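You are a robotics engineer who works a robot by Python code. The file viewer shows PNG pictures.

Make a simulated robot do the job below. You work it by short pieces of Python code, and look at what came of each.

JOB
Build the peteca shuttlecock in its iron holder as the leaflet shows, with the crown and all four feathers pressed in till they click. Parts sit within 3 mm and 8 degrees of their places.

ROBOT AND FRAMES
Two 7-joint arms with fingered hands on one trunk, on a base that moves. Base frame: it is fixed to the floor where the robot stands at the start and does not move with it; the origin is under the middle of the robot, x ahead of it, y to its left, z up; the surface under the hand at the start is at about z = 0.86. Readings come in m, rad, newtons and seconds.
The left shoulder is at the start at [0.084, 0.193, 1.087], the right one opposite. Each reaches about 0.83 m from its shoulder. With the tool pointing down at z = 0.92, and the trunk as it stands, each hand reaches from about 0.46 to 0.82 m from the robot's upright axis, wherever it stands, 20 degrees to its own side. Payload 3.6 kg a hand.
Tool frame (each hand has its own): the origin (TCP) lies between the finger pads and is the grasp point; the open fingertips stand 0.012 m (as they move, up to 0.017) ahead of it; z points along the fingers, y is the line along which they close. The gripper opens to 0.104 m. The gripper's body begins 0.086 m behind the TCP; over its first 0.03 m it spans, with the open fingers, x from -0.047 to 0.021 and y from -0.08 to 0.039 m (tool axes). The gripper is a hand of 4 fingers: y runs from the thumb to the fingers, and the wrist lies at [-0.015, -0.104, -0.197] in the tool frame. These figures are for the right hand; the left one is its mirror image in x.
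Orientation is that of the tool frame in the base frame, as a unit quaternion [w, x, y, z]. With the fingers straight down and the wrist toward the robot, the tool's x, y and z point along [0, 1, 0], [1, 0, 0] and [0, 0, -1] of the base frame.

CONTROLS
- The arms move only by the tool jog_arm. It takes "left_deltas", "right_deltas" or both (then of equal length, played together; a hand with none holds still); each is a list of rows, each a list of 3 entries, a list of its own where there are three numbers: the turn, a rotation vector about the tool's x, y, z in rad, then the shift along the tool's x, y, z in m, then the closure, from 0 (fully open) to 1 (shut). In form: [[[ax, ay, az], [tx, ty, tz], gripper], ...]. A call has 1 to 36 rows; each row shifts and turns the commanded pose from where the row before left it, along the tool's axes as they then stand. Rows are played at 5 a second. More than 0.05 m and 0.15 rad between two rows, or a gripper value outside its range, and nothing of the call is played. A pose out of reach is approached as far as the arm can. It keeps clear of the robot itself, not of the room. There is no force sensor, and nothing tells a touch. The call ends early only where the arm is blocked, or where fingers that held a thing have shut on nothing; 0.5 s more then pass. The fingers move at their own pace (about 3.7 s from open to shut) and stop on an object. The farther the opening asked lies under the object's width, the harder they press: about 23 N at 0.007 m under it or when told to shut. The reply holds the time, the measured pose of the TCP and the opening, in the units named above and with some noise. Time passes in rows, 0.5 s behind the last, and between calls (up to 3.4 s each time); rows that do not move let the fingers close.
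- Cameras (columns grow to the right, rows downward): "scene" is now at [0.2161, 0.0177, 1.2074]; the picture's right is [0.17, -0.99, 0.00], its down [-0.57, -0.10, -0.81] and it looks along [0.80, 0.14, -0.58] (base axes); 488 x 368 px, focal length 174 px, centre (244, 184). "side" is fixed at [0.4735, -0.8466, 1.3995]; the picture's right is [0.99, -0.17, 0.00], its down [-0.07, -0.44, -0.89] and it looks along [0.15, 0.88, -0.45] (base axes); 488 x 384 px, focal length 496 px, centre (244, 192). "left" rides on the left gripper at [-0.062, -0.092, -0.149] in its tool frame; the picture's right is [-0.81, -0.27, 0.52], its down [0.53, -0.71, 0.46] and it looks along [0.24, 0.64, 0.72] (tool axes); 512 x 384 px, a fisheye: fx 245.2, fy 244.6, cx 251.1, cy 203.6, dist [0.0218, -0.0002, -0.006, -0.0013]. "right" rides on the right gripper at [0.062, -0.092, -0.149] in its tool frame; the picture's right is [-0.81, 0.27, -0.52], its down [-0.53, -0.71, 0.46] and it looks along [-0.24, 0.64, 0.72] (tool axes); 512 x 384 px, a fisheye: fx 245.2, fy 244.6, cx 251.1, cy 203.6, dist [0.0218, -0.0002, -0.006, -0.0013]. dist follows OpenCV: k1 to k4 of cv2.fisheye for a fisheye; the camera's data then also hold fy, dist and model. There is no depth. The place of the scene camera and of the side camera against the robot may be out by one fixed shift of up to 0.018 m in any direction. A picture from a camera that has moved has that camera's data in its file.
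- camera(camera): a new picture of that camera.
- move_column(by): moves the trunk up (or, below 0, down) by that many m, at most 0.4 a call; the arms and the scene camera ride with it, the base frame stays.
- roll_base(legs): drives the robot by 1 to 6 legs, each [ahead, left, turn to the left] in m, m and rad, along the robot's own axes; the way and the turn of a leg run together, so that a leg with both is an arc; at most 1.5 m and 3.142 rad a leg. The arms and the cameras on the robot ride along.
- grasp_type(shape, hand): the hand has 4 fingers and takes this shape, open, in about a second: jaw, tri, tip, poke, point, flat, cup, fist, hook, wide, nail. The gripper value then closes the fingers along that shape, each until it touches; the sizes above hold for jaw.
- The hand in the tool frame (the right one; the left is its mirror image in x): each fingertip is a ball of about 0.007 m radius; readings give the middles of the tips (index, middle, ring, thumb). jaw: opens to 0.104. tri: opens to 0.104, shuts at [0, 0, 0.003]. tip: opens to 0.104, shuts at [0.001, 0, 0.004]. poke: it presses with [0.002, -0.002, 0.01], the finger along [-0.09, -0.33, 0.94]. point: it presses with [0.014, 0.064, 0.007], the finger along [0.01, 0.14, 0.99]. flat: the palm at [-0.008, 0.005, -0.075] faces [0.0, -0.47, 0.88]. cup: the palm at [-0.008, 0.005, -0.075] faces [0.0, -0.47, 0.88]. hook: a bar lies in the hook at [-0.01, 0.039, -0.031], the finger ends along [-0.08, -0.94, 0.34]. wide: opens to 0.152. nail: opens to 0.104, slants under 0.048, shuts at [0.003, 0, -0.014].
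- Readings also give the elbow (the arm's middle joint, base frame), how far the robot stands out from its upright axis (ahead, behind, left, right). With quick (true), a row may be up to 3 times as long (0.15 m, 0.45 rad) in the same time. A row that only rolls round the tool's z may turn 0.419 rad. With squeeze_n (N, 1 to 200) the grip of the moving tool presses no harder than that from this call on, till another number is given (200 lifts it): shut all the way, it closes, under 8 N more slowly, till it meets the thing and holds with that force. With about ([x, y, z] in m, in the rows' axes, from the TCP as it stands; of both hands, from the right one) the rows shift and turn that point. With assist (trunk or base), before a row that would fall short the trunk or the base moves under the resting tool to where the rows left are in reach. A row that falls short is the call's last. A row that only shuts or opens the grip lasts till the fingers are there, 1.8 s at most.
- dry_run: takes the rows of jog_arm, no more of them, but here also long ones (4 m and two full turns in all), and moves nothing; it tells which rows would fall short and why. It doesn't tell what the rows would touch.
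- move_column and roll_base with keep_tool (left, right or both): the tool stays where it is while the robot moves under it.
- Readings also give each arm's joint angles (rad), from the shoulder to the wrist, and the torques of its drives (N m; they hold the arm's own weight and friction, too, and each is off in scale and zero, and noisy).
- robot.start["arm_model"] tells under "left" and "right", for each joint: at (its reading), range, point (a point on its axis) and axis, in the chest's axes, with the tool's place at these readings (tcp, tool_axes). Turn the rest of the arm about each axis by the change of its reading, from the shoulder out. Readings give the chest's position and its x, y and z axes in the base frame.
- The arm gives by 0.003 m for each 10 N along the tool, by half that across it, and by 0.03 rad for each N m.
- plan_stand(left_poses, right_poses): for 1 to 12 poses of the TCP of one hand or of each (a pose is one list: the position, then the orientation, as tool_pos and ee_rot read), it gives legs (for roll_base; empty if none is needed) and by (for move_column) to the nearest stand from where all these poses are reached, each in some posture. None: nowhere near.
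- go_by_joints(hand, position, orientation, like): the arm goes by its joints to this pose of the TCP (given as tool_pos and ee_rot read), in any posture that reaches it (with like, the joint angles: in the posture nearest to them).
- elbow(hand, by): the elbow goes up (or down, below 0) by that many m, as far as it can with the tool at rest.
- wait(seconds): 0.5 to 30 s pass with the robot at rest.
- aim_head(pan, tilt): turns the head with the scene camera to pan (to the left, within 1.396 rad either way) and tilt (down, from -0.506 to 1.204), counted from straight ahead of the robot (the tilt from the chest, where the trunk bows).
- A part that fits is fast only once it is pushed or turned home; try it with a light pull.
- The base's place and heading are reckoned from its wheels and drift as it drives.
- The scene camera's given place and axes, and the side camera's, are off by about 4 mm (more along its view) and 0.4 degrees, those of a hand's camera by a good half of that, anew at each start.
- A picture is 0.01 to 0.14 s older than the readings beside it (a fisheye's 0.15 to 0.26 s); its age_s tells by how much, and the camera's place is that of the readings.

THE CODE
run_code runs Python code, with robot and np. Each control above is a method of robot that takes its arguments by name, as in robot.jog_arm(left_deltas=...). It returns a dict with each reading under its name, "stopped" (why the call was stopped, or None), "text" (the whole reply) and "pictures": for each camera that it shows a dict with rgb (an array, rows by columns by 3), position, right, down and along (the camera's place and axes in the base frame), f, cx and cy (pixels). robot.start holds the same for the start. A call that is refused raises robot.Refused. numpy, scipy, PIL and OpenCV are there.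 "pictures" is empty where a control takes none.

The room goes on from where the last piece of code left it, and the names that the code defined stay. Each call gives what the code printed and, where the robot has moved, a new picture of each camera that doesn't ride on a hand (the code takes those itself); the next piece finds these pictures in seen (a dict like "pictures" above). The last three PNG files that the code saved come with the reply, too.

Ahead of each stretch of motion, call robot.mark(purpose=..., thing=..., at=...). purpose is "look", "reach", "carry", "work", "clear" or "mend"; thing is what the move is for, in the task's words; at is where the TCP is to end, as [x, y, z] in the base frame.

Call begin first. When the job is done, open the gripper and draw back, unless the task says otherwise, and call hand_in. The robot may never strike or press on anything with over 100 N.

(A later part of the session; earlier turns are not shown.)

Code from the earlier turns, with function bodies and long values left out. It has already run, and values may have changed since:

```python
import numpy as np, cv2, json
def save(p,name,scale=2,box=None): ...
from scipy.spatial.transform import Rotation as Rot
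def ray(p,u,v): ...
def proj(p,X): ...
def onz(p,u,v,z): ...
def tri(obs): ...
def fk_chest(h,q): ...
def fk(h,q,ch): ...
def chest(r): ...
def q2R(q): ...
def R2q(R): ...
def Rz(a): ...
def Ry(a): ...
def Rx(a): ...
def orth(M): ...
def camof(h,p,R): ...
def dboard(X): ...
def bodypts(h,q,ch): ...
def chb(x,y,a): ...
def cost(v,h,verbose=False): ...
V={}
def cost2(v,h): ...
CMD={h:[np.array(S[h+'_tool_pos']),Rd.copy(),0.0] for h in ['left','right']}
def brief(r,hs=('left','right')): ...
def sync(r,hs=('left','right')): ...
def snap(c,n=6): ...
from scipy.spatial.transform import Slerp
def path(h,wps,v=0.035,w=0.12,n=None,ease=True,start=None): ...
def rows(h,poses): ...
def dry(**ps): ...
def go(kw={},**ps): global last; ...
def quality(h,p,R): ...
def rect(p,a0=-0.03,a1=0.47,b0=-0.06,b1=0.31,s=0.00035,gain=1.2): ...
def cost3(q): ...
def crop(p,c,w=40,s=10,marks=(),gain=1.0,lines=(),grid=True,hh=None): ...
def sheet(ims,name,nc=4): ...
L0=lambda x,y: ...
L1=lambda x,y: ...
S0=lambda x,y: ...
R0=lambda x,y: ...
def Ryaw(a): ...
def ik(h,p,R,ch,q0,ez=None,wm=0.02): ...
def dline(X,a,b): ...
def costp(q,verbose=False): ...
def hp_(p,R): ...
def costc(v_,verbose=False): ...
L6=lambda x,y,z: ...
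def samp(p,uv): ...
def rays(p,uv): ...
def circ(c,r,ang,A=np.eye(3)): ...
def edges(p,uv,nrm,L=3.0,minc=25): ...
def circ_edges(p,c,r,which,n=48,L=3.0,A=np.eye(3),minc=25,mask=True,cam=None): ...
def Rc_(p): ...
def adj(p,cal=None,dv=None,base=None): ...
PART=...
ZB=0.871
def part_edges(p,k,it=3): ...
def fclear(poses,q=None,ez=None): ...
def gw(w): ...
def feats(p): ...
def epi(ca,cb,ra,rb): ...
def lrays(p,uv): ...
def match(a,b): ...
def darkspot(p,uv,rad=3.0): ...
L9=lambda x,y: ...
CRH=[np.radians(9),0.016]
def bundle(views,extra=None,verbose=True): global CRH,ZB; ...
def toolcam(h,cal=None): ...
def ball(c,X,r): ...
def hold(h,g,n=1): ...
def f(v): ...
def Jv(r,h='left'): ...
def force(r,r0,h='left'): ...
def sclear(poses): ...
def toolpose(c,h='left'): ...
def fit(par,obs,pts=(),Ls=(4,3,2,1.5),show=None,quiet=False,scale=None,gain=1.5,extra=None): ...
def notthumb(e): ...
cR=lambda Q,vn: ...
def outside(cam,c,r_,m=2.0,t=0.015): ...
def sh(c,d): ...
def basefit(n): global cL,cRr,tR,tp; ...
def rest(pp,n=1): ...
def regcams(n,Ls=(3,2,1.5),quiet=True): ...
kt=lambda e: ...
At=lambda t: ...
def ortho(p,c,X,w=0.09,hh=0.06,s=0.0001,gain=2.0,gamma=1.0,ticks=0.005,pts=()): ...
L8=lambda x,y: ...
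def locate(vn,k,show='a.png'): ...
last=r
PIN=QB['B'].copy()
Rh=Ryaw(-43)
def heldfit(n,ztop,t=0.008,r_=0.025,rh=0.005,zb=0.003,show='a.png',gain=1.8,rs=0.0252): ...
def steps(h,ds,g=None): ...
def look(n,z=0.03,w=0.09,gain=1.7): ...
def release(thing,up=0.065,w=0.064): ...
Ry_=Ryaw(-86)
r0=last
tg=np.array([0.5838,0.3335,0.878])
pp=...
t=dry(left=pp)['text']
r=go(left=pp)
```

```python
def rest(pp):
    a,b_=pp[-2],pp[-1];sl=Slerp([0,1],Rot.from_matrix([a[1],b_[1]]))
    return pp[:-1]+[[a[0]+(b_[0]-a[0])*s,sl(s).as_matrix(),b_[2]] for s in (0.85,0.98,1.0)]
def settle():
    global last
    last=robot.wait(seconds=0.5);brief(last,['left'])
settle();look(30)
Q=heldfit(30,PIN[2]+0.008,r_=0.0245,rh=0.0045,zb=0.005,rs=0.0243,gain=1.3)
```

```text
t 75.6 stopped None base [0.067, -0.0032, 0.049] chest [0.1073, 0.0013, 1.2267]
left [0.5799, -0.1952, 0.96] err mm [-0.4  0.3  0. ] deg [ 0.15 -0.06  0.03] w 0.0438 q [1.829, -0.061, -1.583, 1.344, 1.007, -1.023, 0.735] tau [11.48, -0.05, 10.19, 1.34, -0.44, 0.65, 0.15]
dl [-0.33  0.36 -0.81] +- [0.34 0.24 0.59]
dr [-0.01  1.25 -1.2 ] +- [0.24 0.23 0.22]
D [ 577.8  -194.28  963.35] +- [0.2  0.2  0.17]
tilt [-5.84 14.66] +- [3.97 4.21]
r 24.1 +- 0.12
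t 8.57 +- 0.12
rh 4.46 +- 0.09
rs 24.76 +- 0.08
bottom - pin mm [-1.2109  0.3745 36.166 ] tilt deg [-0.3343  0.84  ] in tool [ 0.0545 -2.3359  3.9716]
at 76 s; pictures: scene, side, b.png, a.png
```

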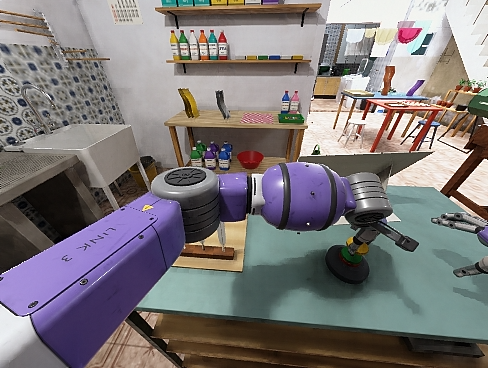

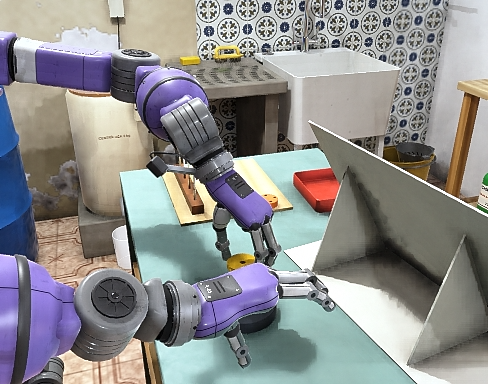

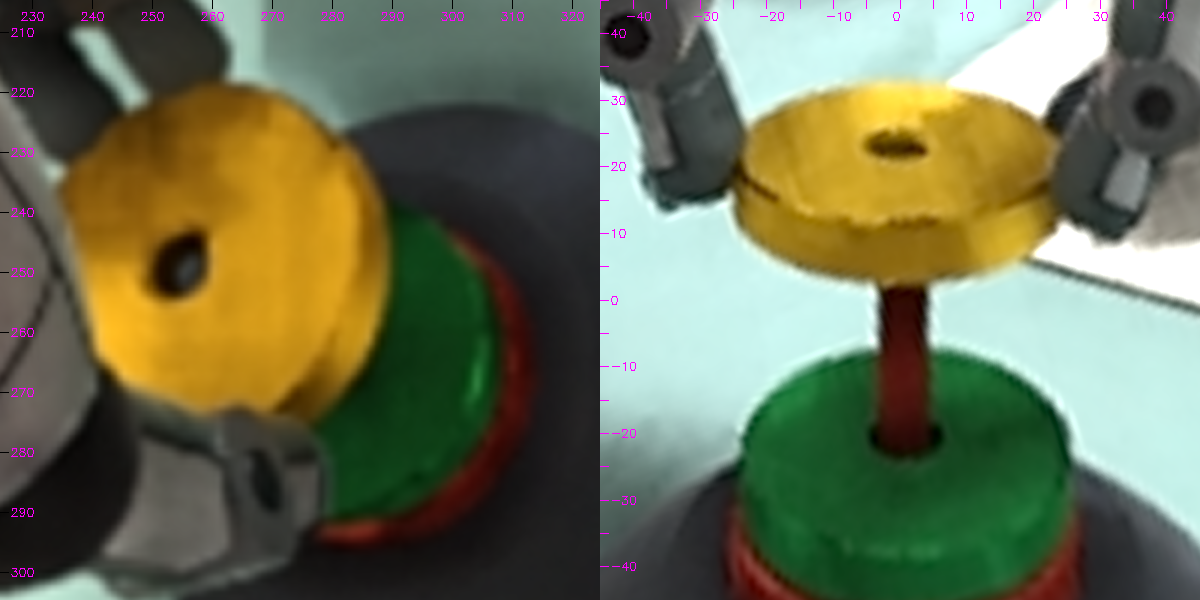

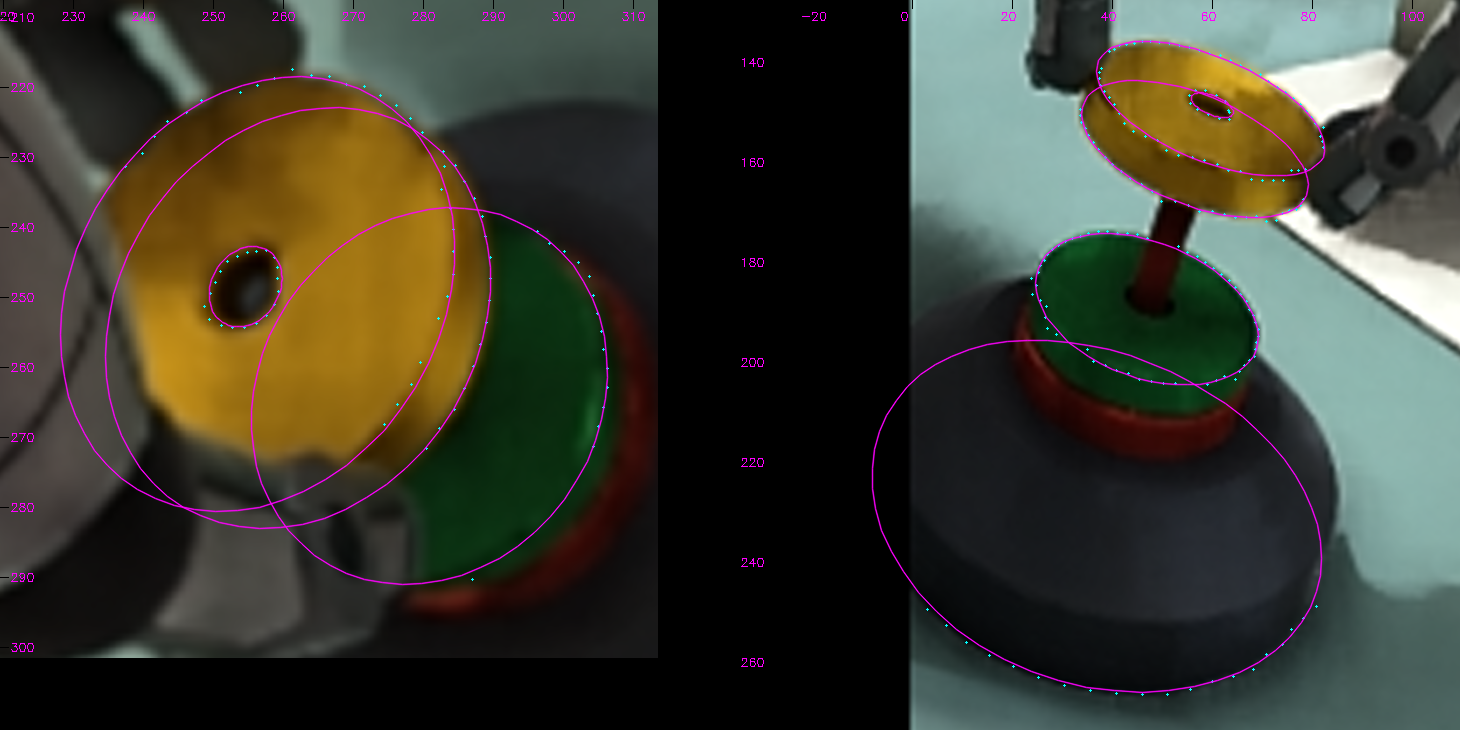

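```python
r0=last
d=[1.0,-0.2]
r=go(left=steps('left',[d+[z] for z in [-0.7,-3,-6,-9,-12,-14.5,-15]]));print(r['left_fingertips'],force(r,r0))
look(31)
```

```text
t 77.4 stopped None base [0.067, -0.0032, 0.049] chest [0.1073, 0.0013, 1.2267]
left [0.5811, -0.1957, 0.9445] err mm [-0.2  0.  -0.5] deg [ 0.15 -0.06  0.03] w 0.0428 q [1.801, -0.063, -1.597, 1.328, 0.984, -1.002, 0.733] tau [11.22, -0.61, 10.08, 1.64, -0.44, 0.6, 0.09]
["left joints allow a turn about the tool's z of: [1.222, -1.047]"]
[[-0.0087, 0.0276, 0.0037], [0.0101, 0.0287, 0.0032], [0.0249, -0.0043, -0.065], [-0.0002, -0.0298, 0.0031]] [ 0.3257 -0.0409  0.1673]
at 77 s; pictures: scene, side, b.png
```

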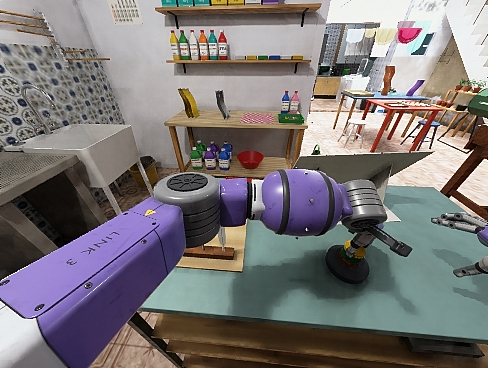

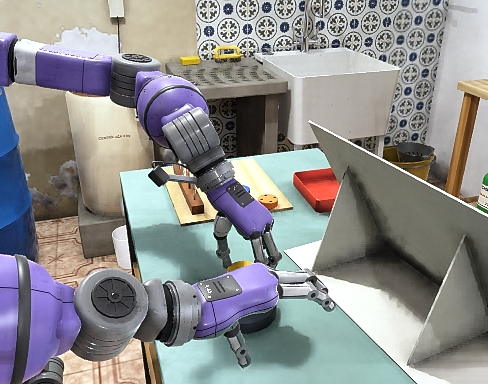

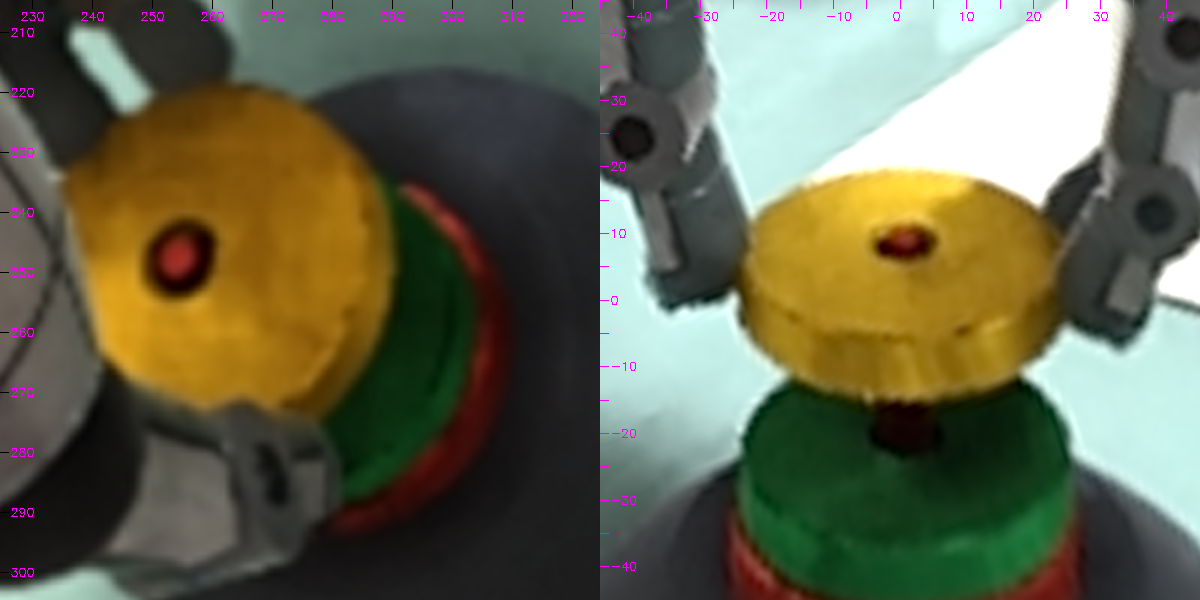

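```python
r0=last
r=go(left=steps('left',[[0,0,z] for z in [-4,-10,-15,-19,-20.5]]));print(r['left_fingertips'],force(r,r0))
assert force(r,r0)[2]<12
release('yellow disc',up=0.06);look(32,z=0.02)
for ez in [1.13,1.18,1.23]:
    print(ez);fclear([[np.array([0.6396,0.2237,0.879]),Ryaw(y),0] for y in (-60,-70,-80,-90,-100,-110,-120)],q=np.array([1.9,0.7,-1.6,1.0,2.1,-1.1,-1.3]),ez=ez)
    fclear([[np.array([0.6945,0.1522,0.881]),Ryaw(y),0] for y in (-10,-25,-40,-60,-70,-80,-90,-100)],q=np.array([1.9,0.7,-1.6,1.0,2.1,-1.1,-0.3]),ez=ez)
```

```text
t 78.9 stopped None base [0.067, -0.0032, 0.049] chest [0.1072, 0.0013, 1.2267]
left [0.5806, -0.1953, 0.9235] err mm [-0.7  0.4 -1. ] deg [ 0.15 -0.06  0.03] w 0.0437 q [1.761, -0.07, -1.614, 1.304, 0.949, -0.972, 0.733] tau [10.43, -0.98, 9.29, 1.02, -0.47, 0.59, 0.03]
["left joints allow a turn about the tool's z of: [1.047, -1.047]"]
[[-0.0087, 0.0276, 0.0037], [0.0097, 0.0275, 0.0032], [0.0249, -0.0043, -0.065], [0.001, -0.0313, 0.0021]] [-1.2586  1.2179  2.9507]
t 81.6 stopped None base [0.067, -0.0032, 0.049] chest [0.1082, 0.0007, 1.2264]
left [0.5808, -0.1954, 0.9834] err mm [-0.5  0.3 -1.1] deg [ 0.26 -0.01  0.03] w 0.0651 q [1.873, -0.059, -1.557, 1.354, 1.049, -1.056, 0.724] tau [11.4, -0.39, 10.29, 0.24, -0.42, 0.66, 0.04]
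["left joints allow a turn about the tool's z of: [1.222, -1.047]"]
1.13
feather clearance mm: -9(0) 1(10) 9(10) 11(11) 15(11) 26(11) 33(11)
feather clearance mm: 0(10) 1(10) 4(10) 12(11) 14(11) 20(11) 33(11) 36(11)
1.18
feather clearance mm: -9(0) 3(0) 20(0) 27(11) 28(11) 28(11) 33(11)
feather clearance mm: 14(9) 16(10) 17(0) 29(10) 30(11) 30(11) 33(11) 36(11)
1.23
feather clearance mm: -9(0) 3(0) 20(0) 36(10) 36(11) 30(11) 33(11)
feather clearance mm: 21(9) 18(0) 17(0) 35(0) 41(11) 37(11) 34(11) 36(11)
at 82 s; pictures: scene, side, b.png
```

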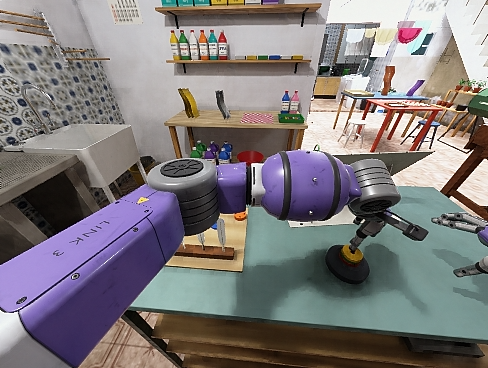

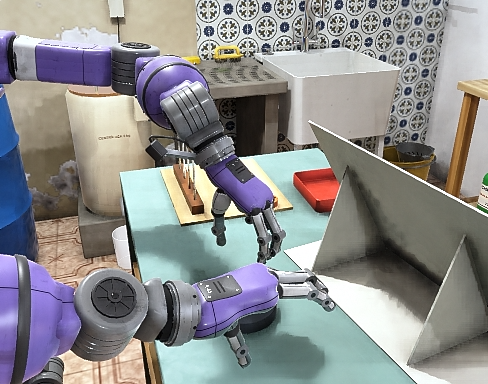

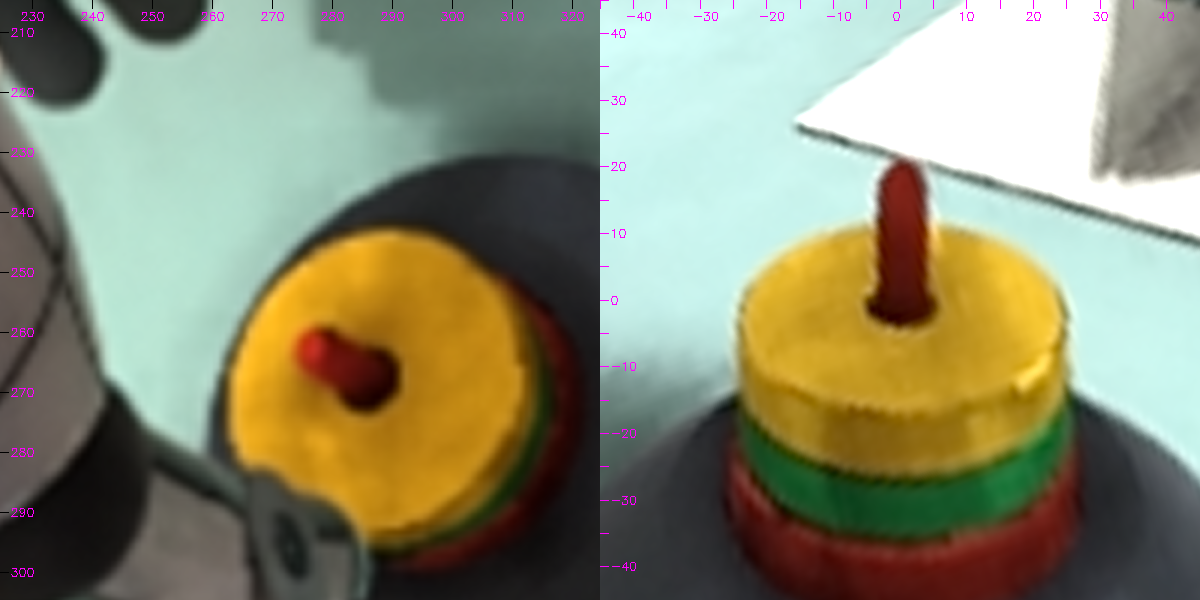

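```python
for k in ['green','yellow','blue']: PART[k][2:]=[0.0243,0.0085]
Rb=Ryaw(-93)
pp=rest(path('left',[([0.60,-0.05,1.025],Ryaw(-54)),([0.632,0.12,1.03],Ryaw(-78)),([0.64,0.21,0.995],Ryaw(-91)),([0.6396,0.2237,0.93],Rb)],v=0.04))
fclear(pp,ez=1.15);sclear(pp);t=dry(left=pp+[[np.array([0.6396,0.2237,0.878]),Rb,gw(0.064)]])['text'];assert 'every row' in t
robot.mark(purpose='reach',thing='blue disc',at=[0.6396,0.2237,0.879])
r=go(left=pp);print(r['left_fingertips'],r['left_elbow'])
V['left33']=snap('left',8)
Q=locate('left33','blue');print(toolpose(adj(V['left33']))[0])
```

```text
feather clearance mm: 96(14) 93(14) 91(14) 91(14) 94(14) 97(14) 86(4) 71(4) 73(4) 86(4) 94(11) 86(11) 71(11) 56(11) 49(11) 48(11) 48(11)
stand clearance [132, 122, 107, 91, 78, 66, 62, 73, 94, 121, 156, 183, 196, 204, 206, 207, 207]
every row is in reach
left fingertips at the last pose, as now bent (base frame): [[0.628, 0.185, 0.874], [0.646, 0.184, 0.875], [0.665, 0.229, 0.933], [0.641, 0.265, 0.875]]
t 85.2 stopped None base [0.067, -0.0032, 0.049] chest [0.1083, 0.0007, 1.2263]
left [0.6398, 0.2246, 0.9289] err mm [ 0.2  0.9 -1.1] deg [-0.11  0.12  0.14] w 0.0651 q [1.677, 0.6, -1.244, 0.89, 1.929, -1.443, -1.468] tau [12.3, 1.42, 8.06, 2.2, 0.68, 0.18, 0.09]
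["left joints allow a turn about the tool's z of: [0.349, -4.014]"]
[[-0.0087, 0.0385, 0.0035], [0.0083, 0.0394, 0.0034], [0.0248, -0.0073, -0.054], [0.0003, -0.0406, 0.003]] [0.3708, 0.3583, 1.1437]
c [639.26 225.54] +- [0.11 0.13]
t 7.69 +- 0.32
r 24.19 +- 0.09
rh 4.75 +- 0.1
[0.6387 0.2243 0.9283]
at 85 s; pictures: scene, side, a.png
```

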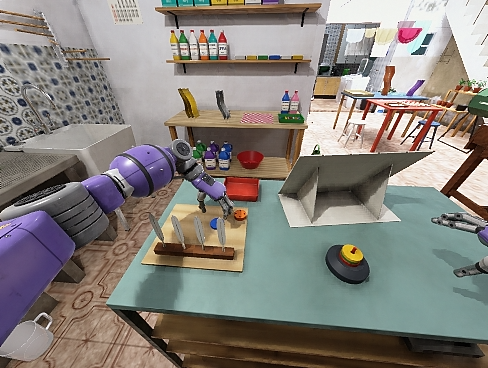

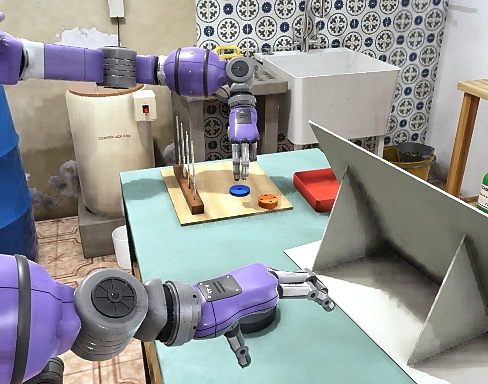

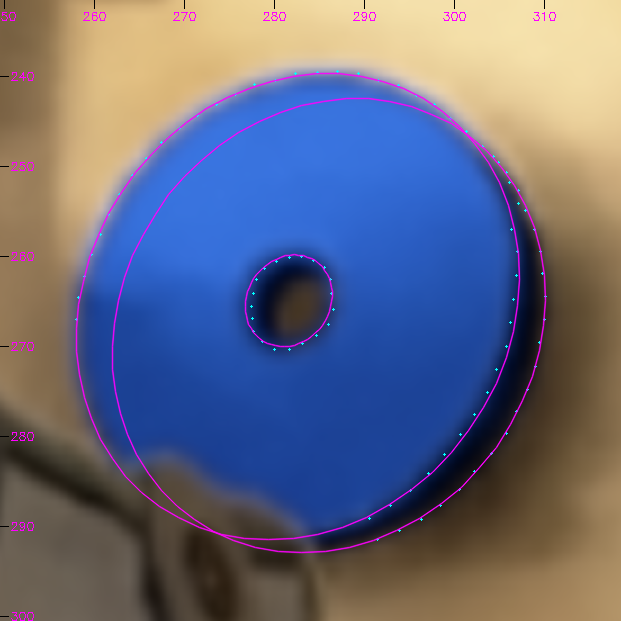

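```python
r=robot.elbow(hand='left',by=0.075);last=r;brief(r,['left']);print(r['left_elbow'])
assert r['left_elbow'][2]>1.19
r0=last
tg=np.array([0.6400,0.2243,0.8783])
r=go(left=path('left',[(tg,)],v=0.018));print(r['left_fingertips'],r['left_elbow'],force(r,r0))
fclear([CMD['left']],ez=r['left_elbow'][2])
assert force(r,r0)[2]<12
r=go(left=hold('left',gw(0.038),1));print(r['left_fingertips'],r['left_elbow'],force(r,r0))
for c in ['left','side']: V[c+'34']=snap(c,6)
assert 0.042<r['left_grip_width']<0.05
robot.mark(purpose='carry',thing='blue disc',at=[0.581,-0.196,0.933])
r=go(left=steps('left',[[0,0,4],[0,0,12],[0,0,28],[0,0,50],[0,0,70],[0,0,80]]));print(r['left_fingertips'],r['left_elbow'])
for c in ['left','side']: V[c+'35']=snap(c,6)
sheet([crop(V[vn],(265,255),100,5,gain=1.0) for vn in ['left34','left35']]+[crop(V['side34'],(204,130),125,4)],'a.png')
```

```text
t 86.7 stopped None base [0.067, -0.0032, 0.049] chest [0.1081, 0.0022, 1.2283]
left [0.6381, 0.2237, 0.9308] err mm [-1.5  0.   0.8] deg [-0.11  0.    0.14] w 0.0651 q [2.046, 0.559, -2.154, 0.892, 2.683, -1.19, -1.702] tau [11.58, 0.15, 7.56, -2.94, 0.72, -0.08, 0.05]
[0.3883, 0.353, 1.2246]
t 88.2 stopped None base [0.0669, -0.0032, 0.049] chest [0.1079, 0.0002, 1.2261]
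left [0.6398, 0.2244, 0.8782] err mm [-0.2  0.1 -0.1] deg [-0.11  0.    0.14] w 0.0652 q [1.866, 0.539, -1.951, 0.782, 2.52, -1.204, -1.717] tau [11.05, 1.12, 6.23, -0.82, 0.31, 0.04, -0.03]
["left joints allow a turn about the tool's z of: [0.175, -0.873]"]
[[-0.0087, 0.0385, 0.0035], [0.0083, 0.0394, 0.0034], [0.0248, -0.0073, -0.054], [0.0003, -0.0406, 0.003]] [0.3863, 0.3433, 1.1741] [0.2324 0.1982 3.3789]
feather clearance mm: 25(11)
t 89.3 stopped None base [0.067, -0.0032, 0.049] chest [0.108, 0.0003, 1.2261]
left [0.6397, 0.2239, 0.8793] err mm [-0.3 -0.4  1. ] deg [-0.11  0.    0.14] w 0.0451 q [1.868, 0.539, -1.951, 0.784, 2.519, -1.204, -1.716] tau [10.77, 0.06, 6.19, -1.22, 0.46, -0.06, -0.01]
["left joints allow a turn about the tool's z of: [0.175, -0.873]"]
[[-0.0092, 0.0285, 0.0043], [0.0078, 0.029, 0.0041], [0.0249, -0.0073, -0.0599], [-0.0002, -0.0304, 0.0032]] [0.3905, 0.3436, 1.174] [0.4802 0.8698 3.3853]
t 91.0 stopped None base [0.067, -0.0032, 0.049] chest [0.1083, 0.001, 1.2277]
left [0.6402, 0.2247, 0.9582] err mm [ 0.2  0.4 -0.1] deg [-0.11  0.    0.14] w 0.0438 q [1.984, 0.623, -1.85, 0.923, 2.41, -1.288, -1.559] tau [12.6, 0.03, 8.2, -1.17, 0.75, -0.07, 0.11]
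["left joints allow a turn about the tool's z of: [0.349, -1.047]"]
[[-0.0092, 0.0285, 0.0043], [0.0078, 0.029, 0.0041], [0.0251, -0.0043, -0.065], [-0.0002, -0.0304, 0.0032]] [0.3796, 0.368, 1.2122]
at 91 s; pictures: scene, side, a.png
```

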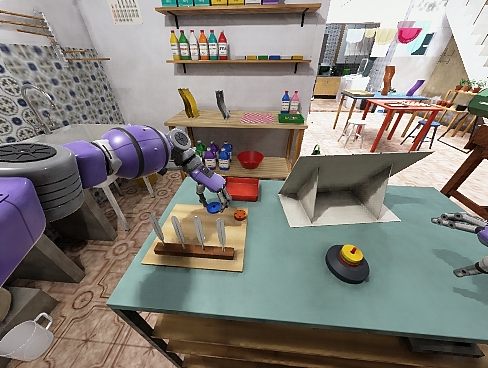

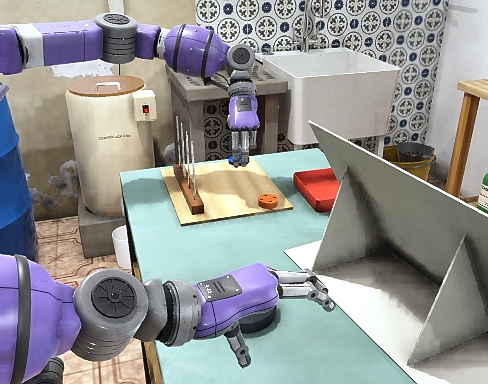

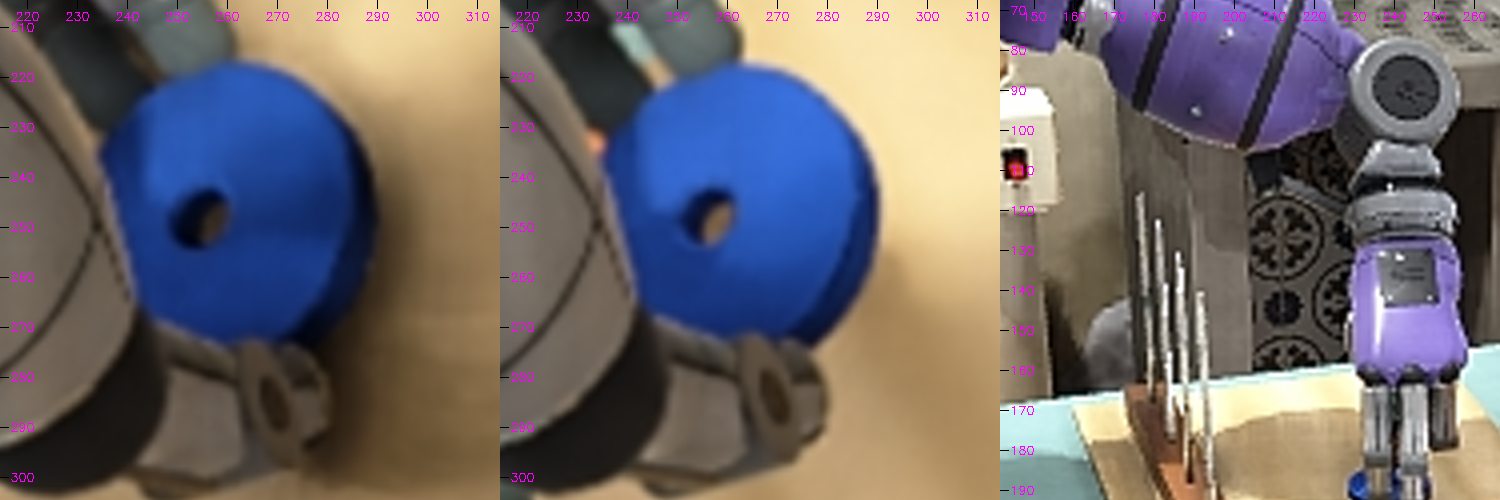

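```python
pp=rest(path('left',[([0.638,0.19,1.005],Ryaw(-88)),([0.628,0.10,1.022],Ryaw(-74)),([0.598,-0.05,1.02],Ryaw(-54)),([0.5818,-0.192,0.995],Rh),([0.5818,-0.1950,0.960],Rh)],v=0.036))
fclear(pp,ez=1.19);sclear(pp);t=dry(left=pp)['text'];assert 'every row' in t
r=go(left=pp);print(r['left_fingertips'],r['left_elbow'])
look(36)
Q=heldfit(36,PIN[2]+0.018,t=0.0088,r_=0.0245,rh=0.0045,zb=0.0045,rs=0.0243,gain=1.3)
```

```text
feather clearance mm: 85(11) 91(8) 94(8) 89(4) 75(4) 66(4) 72(4) 91(4) 114(10) 117(10) 119(14) 119(14) 121(14) 123(14) 122(14) 121(14) 121(14) 121(14)
stand clearance [197, 184, 162, 135, 107, 86, 71, 66, 73, 84, 97, 112, 125, 134, 137, 140, 140, 140]
every row is in reach
left fingertips at the last pose, as now bent (base frame): [[0.597, -0.221, 0.956], [0.608, -0.209, 0.956], [0.596, -0.174, 1.025], [0.56, -0.175, 0.957]]
t 95.0 stopped None base [0.067, -0.0032, 0.049] chest [0.1074, -0.0, 1.2279]
left [0.5822, -0.1958, 0.9585] err mm [ 0.4 -0.8 -1.5] deg [-0.2   0.16 -0.12] w 0.0432 q [2.128, -0.122, -1.977, 1.337, 1.304, -0.705, 0.897] tau [11.26, 1.41, 9.22, -2.37, -0.5, 0.67, 0.13]
["left joints allow a turn about the tool's z of: [1.222, -1.047]"]
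[[-0.0092, 0.0285, 0.0043], [0.0085, 0.0291, 0.0037], [0.0251, -0.0043, -0.065], [-0.0002, -0.0304, 0.0032]] [0.4227, 0.1461, 1.2545]
dl [-0.66 -0.34  0.47] +- [0.3  0.2  0.52]
dr [ 0.52  1.36 -0.56] +- [0.19 0.18 0.19]
D [ 578.96 -194.37  963.9 ] +- [0.21 0.19 0.17]
tilt [2.54 2.78] +- [3.64 3.87]
r 24.08 +- 0.1
t 8.78 +- 0.11
rh 5.13 +- 0.08
rs 24.66 +- 0.08
bottom - pin mm [ 0.047   0.3552 26.501 ] tilt deg [0.1455 0.1593] in tool [-0.7627 -2.467   3.6145]
at 95 s; pictures: scene, side, b.png, a.png
```

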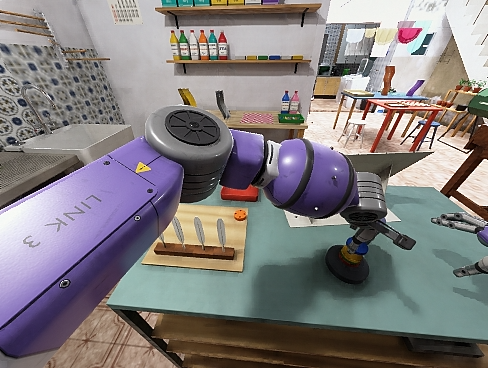

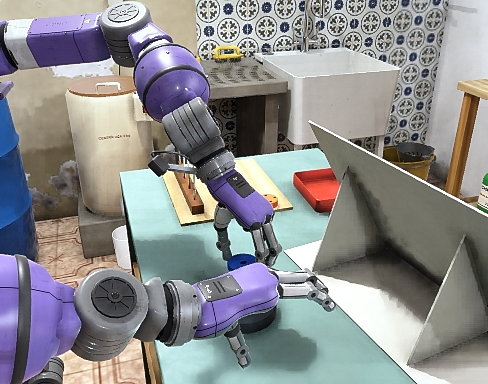

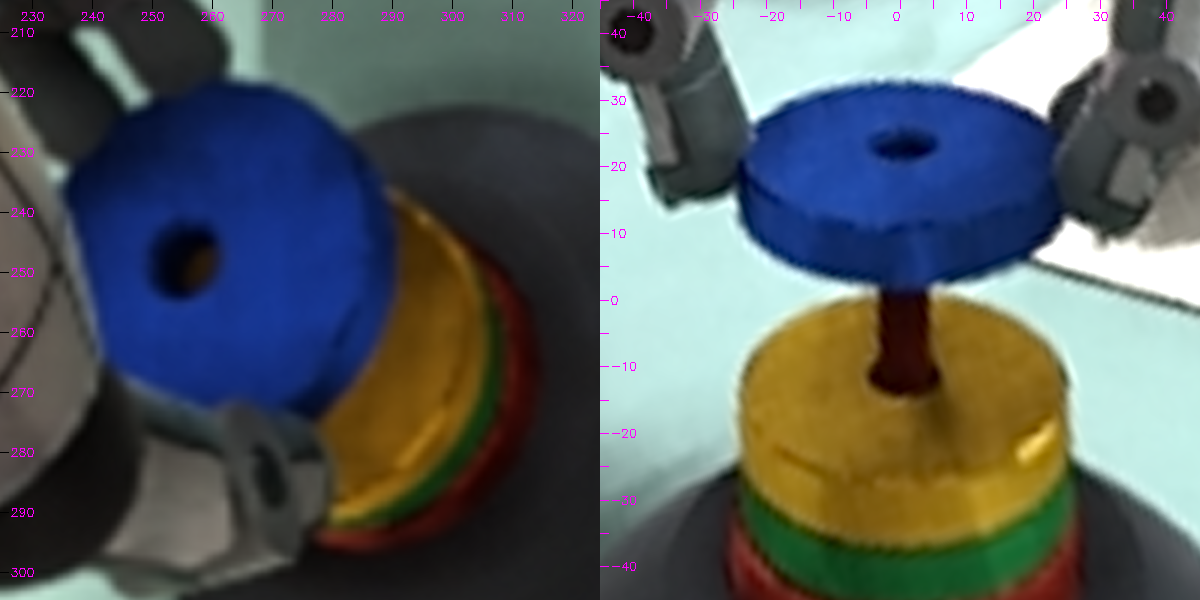

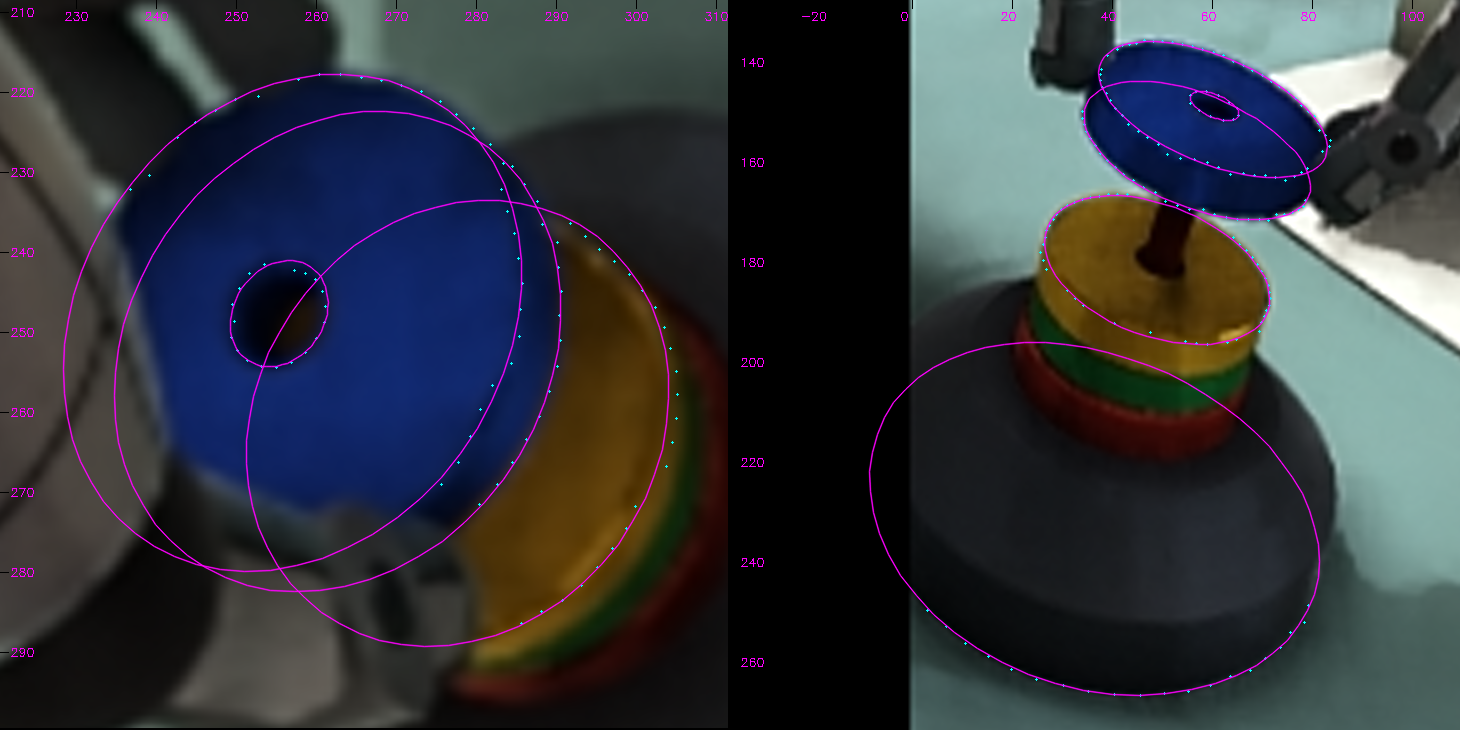

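```python
r0=last
r=go(left=steps('left',[[0,-0.1,z] for z in [-2,-5,-8,-11,-15,-19,-23,-25.5,-26.2]]));print(r['left_fingertips'],force(r,r0))
look(37)
```

```text
t 97.3 stopped None base [0.067, -0.0032, 0.049] chest [0.1087, 0.0013, 1.2262]
left [0.5808, -0.1943, 0.9341] err mm [-1.   0.8  0.3] deg [-0.2   0.16 -0.12] w 0.0432 q [1.885, -0.07, -1.733, 1.321, 1.065, -0.89, 0.798] tau [11.53, 0.15, 9.66, 0.34, -0.48, 0.74, 0.12]
["left joints allow a turn about the tool's z of: [1.047, -1.047]"]
[[-0.0092, 0.0285, 0.0043], [0.0085, 0.0291, 0.0037], [0.0251, -0.0043, -0.065], [-0.0002, -0.0304, 0.0032]] [ 3.0336 -0.7365 -2.9342]
at 97 s; pictures: scene, side, b.png
```

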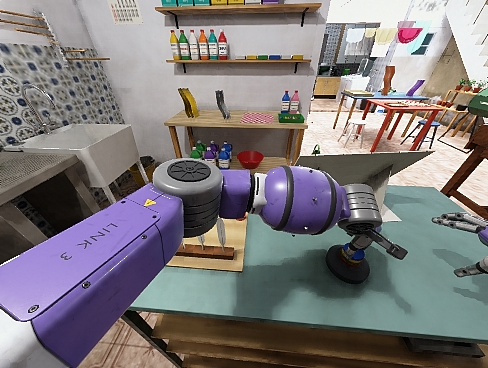

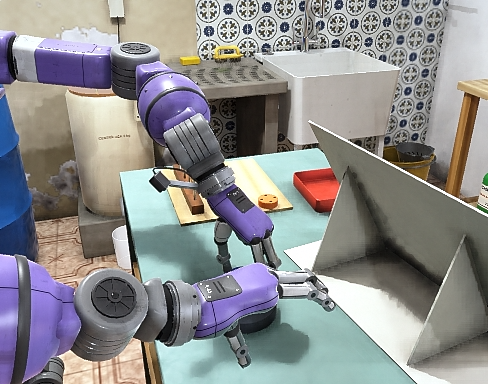

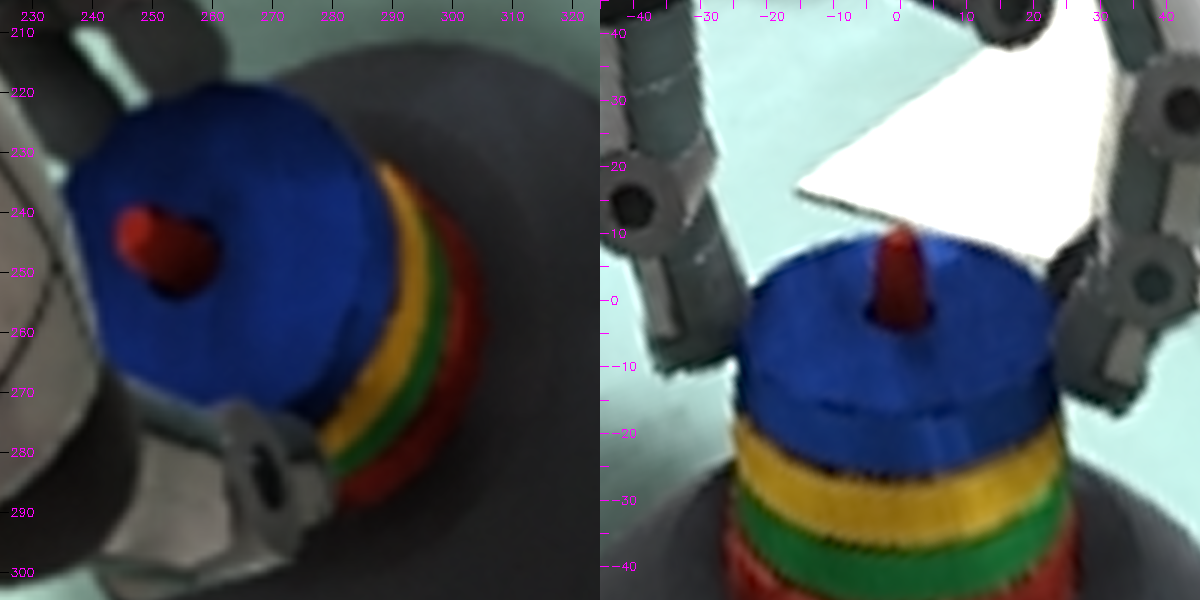

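```python
release('blue disc',up=0.05,w=0.060);look(38,z=0.025)
Rc=Ryaw(-68)
pp=rest(path('left',[([0.60,-0.05,1.02],Ryaw(-50)),([0.635,0.07,1.025],Ryaw(-58)),([0.688,0.145,0.995],Ryaw(-67)),([0.6945,0.1522,0.935],Rc)],v=0.04))
fclear(pp,ez=1.16);sclear(pp);t=dry(left=pp+[[np.array([0.6945,0.1522,0.88]),Rc,gw(0.06)]])['text'];assert 'every row' in t
robot.mark(purpose='reach',thing='crown',at=[0.6945,0.1522,0.881])
r=go(left=pp);print(r['left_fingertips'],r['left_elbow'])
V['left39']=snap('left',8)
Q=locate('left39','crown');print(toolpose(adj(V['left39']))[0])
def holes(vn,c,C,a0,rad=None):
    uv=proj(c,circ(C,CRH[1],a0+np.arange(4)*np.pi/2));rad=rad or 0.0055*245/np.linalg.norm(c['position']-C)
    s=np.array([darkspot(V[vn],u,rad) for u in uv]);d=np.median(s-uv,0)
    return np.array([darkspot(V[vn],u+d,rad) for u in uv])
c=adj(V['left39']);C=np.r_[Q['c'],ZB+Q['t']];hs=np.array([onz(c,*u,C[2]) for u in holes('left39',c,C,CRH[0])]);m=hs.mean(0)
print(m,np.linalg.norm(hs-m,axis=1),np.degrees(np.arctan2(*(hs-m)[:,[1,0]].T)))
```

```text
t 99.8 stopped None base [0.067, -0.0032, 0.049] chest [0.1075, 0.0007, 1.2263]
left [0.582, -0.1958, 0.9828] err mm [ 0.2 -0.7 -1. ] deg [-0.2   0.16 -0.23] w 0.0621 q [1.871, -0.056, -1.557, 1.349, 1.059, -1.045, 0.712] tau [11.4, -0.23, 10.57, 1.03, -0.37, 0.63, 0.07]
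["left joints allow a turn about the tool's z of: [1.222, -1.047]"]
feather clearance mm: 102(14) 99(14) 98(14) 98(14) 102(14) 105(4) 79(4) 70(4) 88(4) 90(11) 79(11) 63(11) 56(11) 55(11) 54(11)
stand clearance [132, 122, 106, 90, 75, 62, 64, 80, 103, 116, 125, 131, 131, 131, 131]
every row is in reach
left fingertips at the last pose, as now bent (base frame): [[0.7, 0.114, 0.876], [0.715, 0.121, 0.876], [0.715, 0.168, 0.935], [0.679, 0.188, 0.877]]
t 103.0 stopped None base [0.067, -0.0032, 0.049] chest [0.1074, 0.0007, 1.2265]
left [0.695, 0.1518, 0.9346] err mm [ 0.5 -0.4 -0.4] deg [-0.09 -0.13  0.37] w 0.0621 q [1.703, 0.496, -1.29, 0.941, 1.799, -1.119, -0.942] tau [12.21, 1.37, 8.13, 2.23, 0.44, 0.6, 0.05]
["left joints allow a turn about the tool's z of: [0.349, -2.793]"]
[[-0.0093, 0.0367, 0.0031], [0.0088, 0.0371, 0.0042], [0.0248, -0.0071, -0.0551], [0.0008, -0.0384, 0.0031]] [0.3879, 0.3312, 1.149]
c [693.26 151.11] +- [0.17 0.12]
t 13.99 +- 0.36
r 22.36 +- 0.09
rh 5.0 +- 1.0
[0.6948 0.1515 0.9339]
[0.6938 0.1511 0.8905] [0.0156 0.0158 0.0158 0.0159] [   9.2059   99.5144 -170.9436  -79.8054]
at 103 s; pictures: scene, side, b.png, a.png
```

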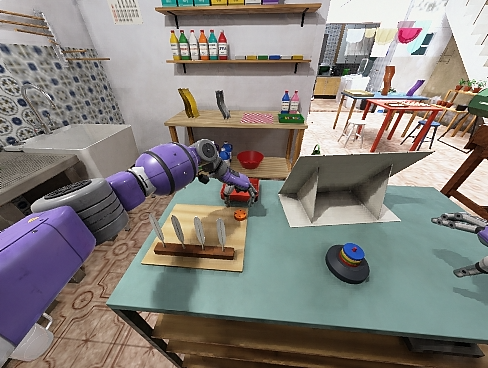

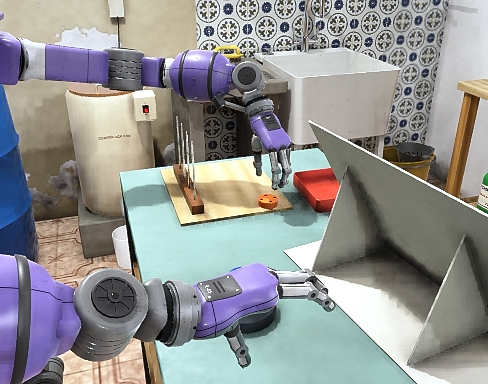

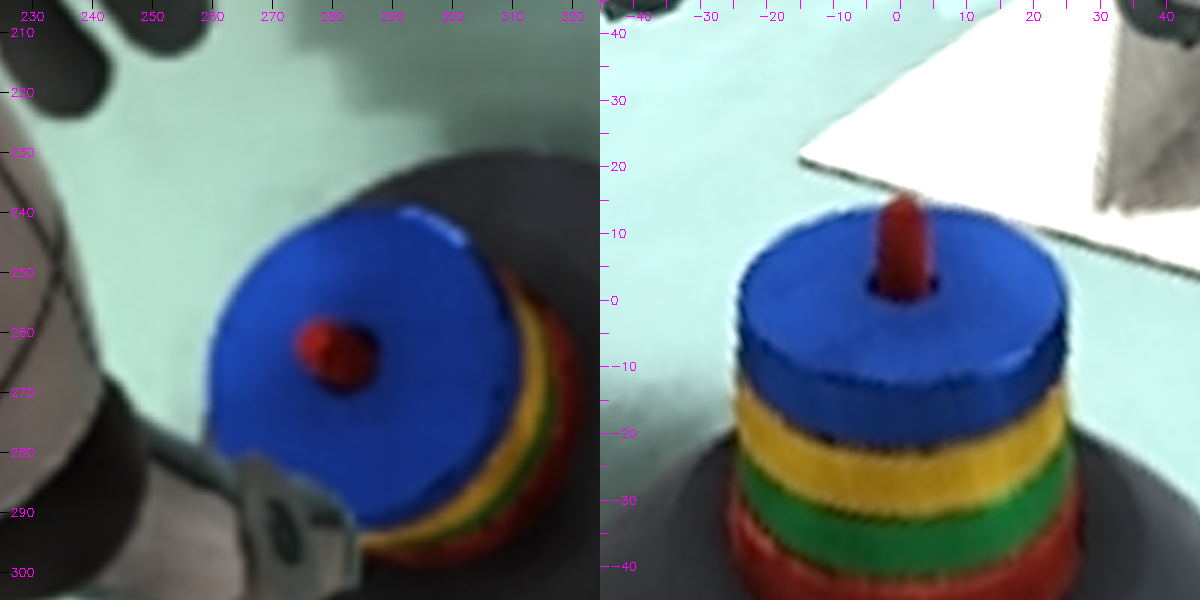

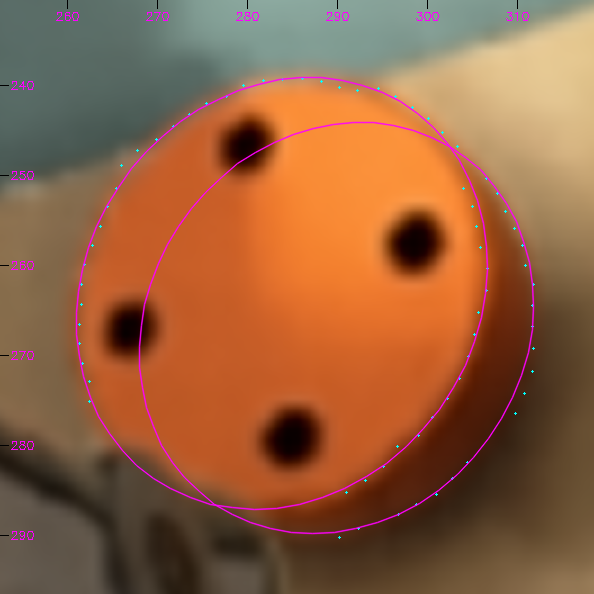

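```python
r=robot.elbow(hand='left',by=0.075);last=r;brief(r,['left']);print(r['left_elbow'])
assert r['left_elbow'][2]>1.19
r0=last
tg=np.array([0.6942,0.1510,0.881])
r=go(left=path('left',[(tg,)],v=0.018));print(r['left_fingertips'],r['left_elbow'],force(r,r0))
fclear([CMD['left']],ez=r['left_elbow'][2])
assert force(r,r0)[2]<12
r=go(kw=dict(squeeze_n=16),left=hold('left',gw(0.030),1));print(r['left_fingertips'],r['left_elbow'],force(r,r0))
for c in ['left','side']: V[c+'40']=snap(c,6)
assert 0.036<r['left_grip_width']<0.047
robot.mark(purpose='carry',thing='crown',at=[0.581,-0.195,0.944])
r=go(left=steps('left',[[0,0,4],[0,0,12],[0,0,28],[0,0,50],[0,0,70],[0,0,80]]));print(r['left_fingertips'],r['left_elbow'])
for c in ['left','side','right']: V[c+'41']=snap(c,6)
sheet([crop(V[vn],(265,255),100,5,gain=1.0) for vn in ['left40','left41']]+[crop(V['side40'],(224,150),125,4)],'a.png')
```

```text
t 104.6 stopped None base [0.067, -0.0032, 0.049] chest [0.1075, 0.0016, 1.2263]
left [0.6949, 0.1521, 0.9342] err mm [ 0.4 -0.1 -0.8] deg [-0.09 -0.13  0.37] w 0.0621 q [2.035, 0.459, -2.079, 0.937, 2.545, -0.852, -1.164] tau [12.93, 0.62, 8.1, -2.61, 0.42, 0.26, 0.18]
[0.4033, 0.3239, 1.2181]
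t 106.1 stopped None base [0.067, -0.0032, 0.049] chest [0.1074, 0.0017, 1.2263]
left [0.6934, 0.15, 0.8812] err mm [-0.8 -1.   0.2] deg [-0.09 -0.13  0.37] w 0.0621 q [1.869, 0.438, -1.932, 0.845, 2.421, -0.846, -1.196] tau [12.95, 0.34, 7.71, -1.58, 0.55, 0.34, 0.12]
["left joints allow a turn about the tool's z of: [0.175, -0.524]"]
[[-0.0093, 0.0367, 0.0031], [0.0088, 0.0371, 0.0042], [0.0248, -0.0071, -0.0551], [0.0008, -0.0384, 0.0031]] [0.4003, 0.3119, 1.1756] [-0.3523  1.2462  0.9346]
feather clearance mm: 29(11)
t 107.4 stopped None base [0.067, -0.0032, 0.049] chest [0.1074, 0.0016, 1.2263]
left [0.6934, 0.15, 0.8812] err mm [-0.8 -1.   0.2] deg [-0.09 -0.13  0.49] w 0.0391 q [1.869, 0.44, -1.932, 0.845, 2.421, -0.846, -1.196] tau [12.88, 0.51, 7.94, -1.53, 0.53, 0.32, 0.11]
["left joints allow a turn about the tool's z of: [0.175, -0.524]"]
[[-0.0093, 0.0257, 0.0036], [0.0077, 0.0263, 0.0037], [0.0252, -0.0072, -0.0608], [-0.0002, -0.0294, 0.0039]] [0.4003, 0.3119, 1.1756] [-0.2569  1.1348  0.8175]
t 109.1 stopped None base [0.067, -0.0032, 0.049] chest [0.1074, 0.0017, 1.2265]
left [0.6948, 0.1504, 0.9612] err mm [ 0.6 -0.6  0.2] deg [-0.09 -0.13  0.49] w 0.0392 q [2.042, 0.497, -1.963, 0.981, 2.403, -0.902, -1.065] tau [13.52, 0.52, 8.54, -1.94, 0.44, 0.34, 0.11]
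["left joints allow a turn about the tool's z of: [0.349, -0.698]"]
[[-0.0093, 0.0257, 0.0036], [0.0077, 0.0263, 0.0037], [0.0252, -0.0052, -0.0649], [-0.0002, -0.0294, 0.0039]] [0.3965, 0.333, 1.2254]
at 109 s; pictures: scene, side, a.png
```

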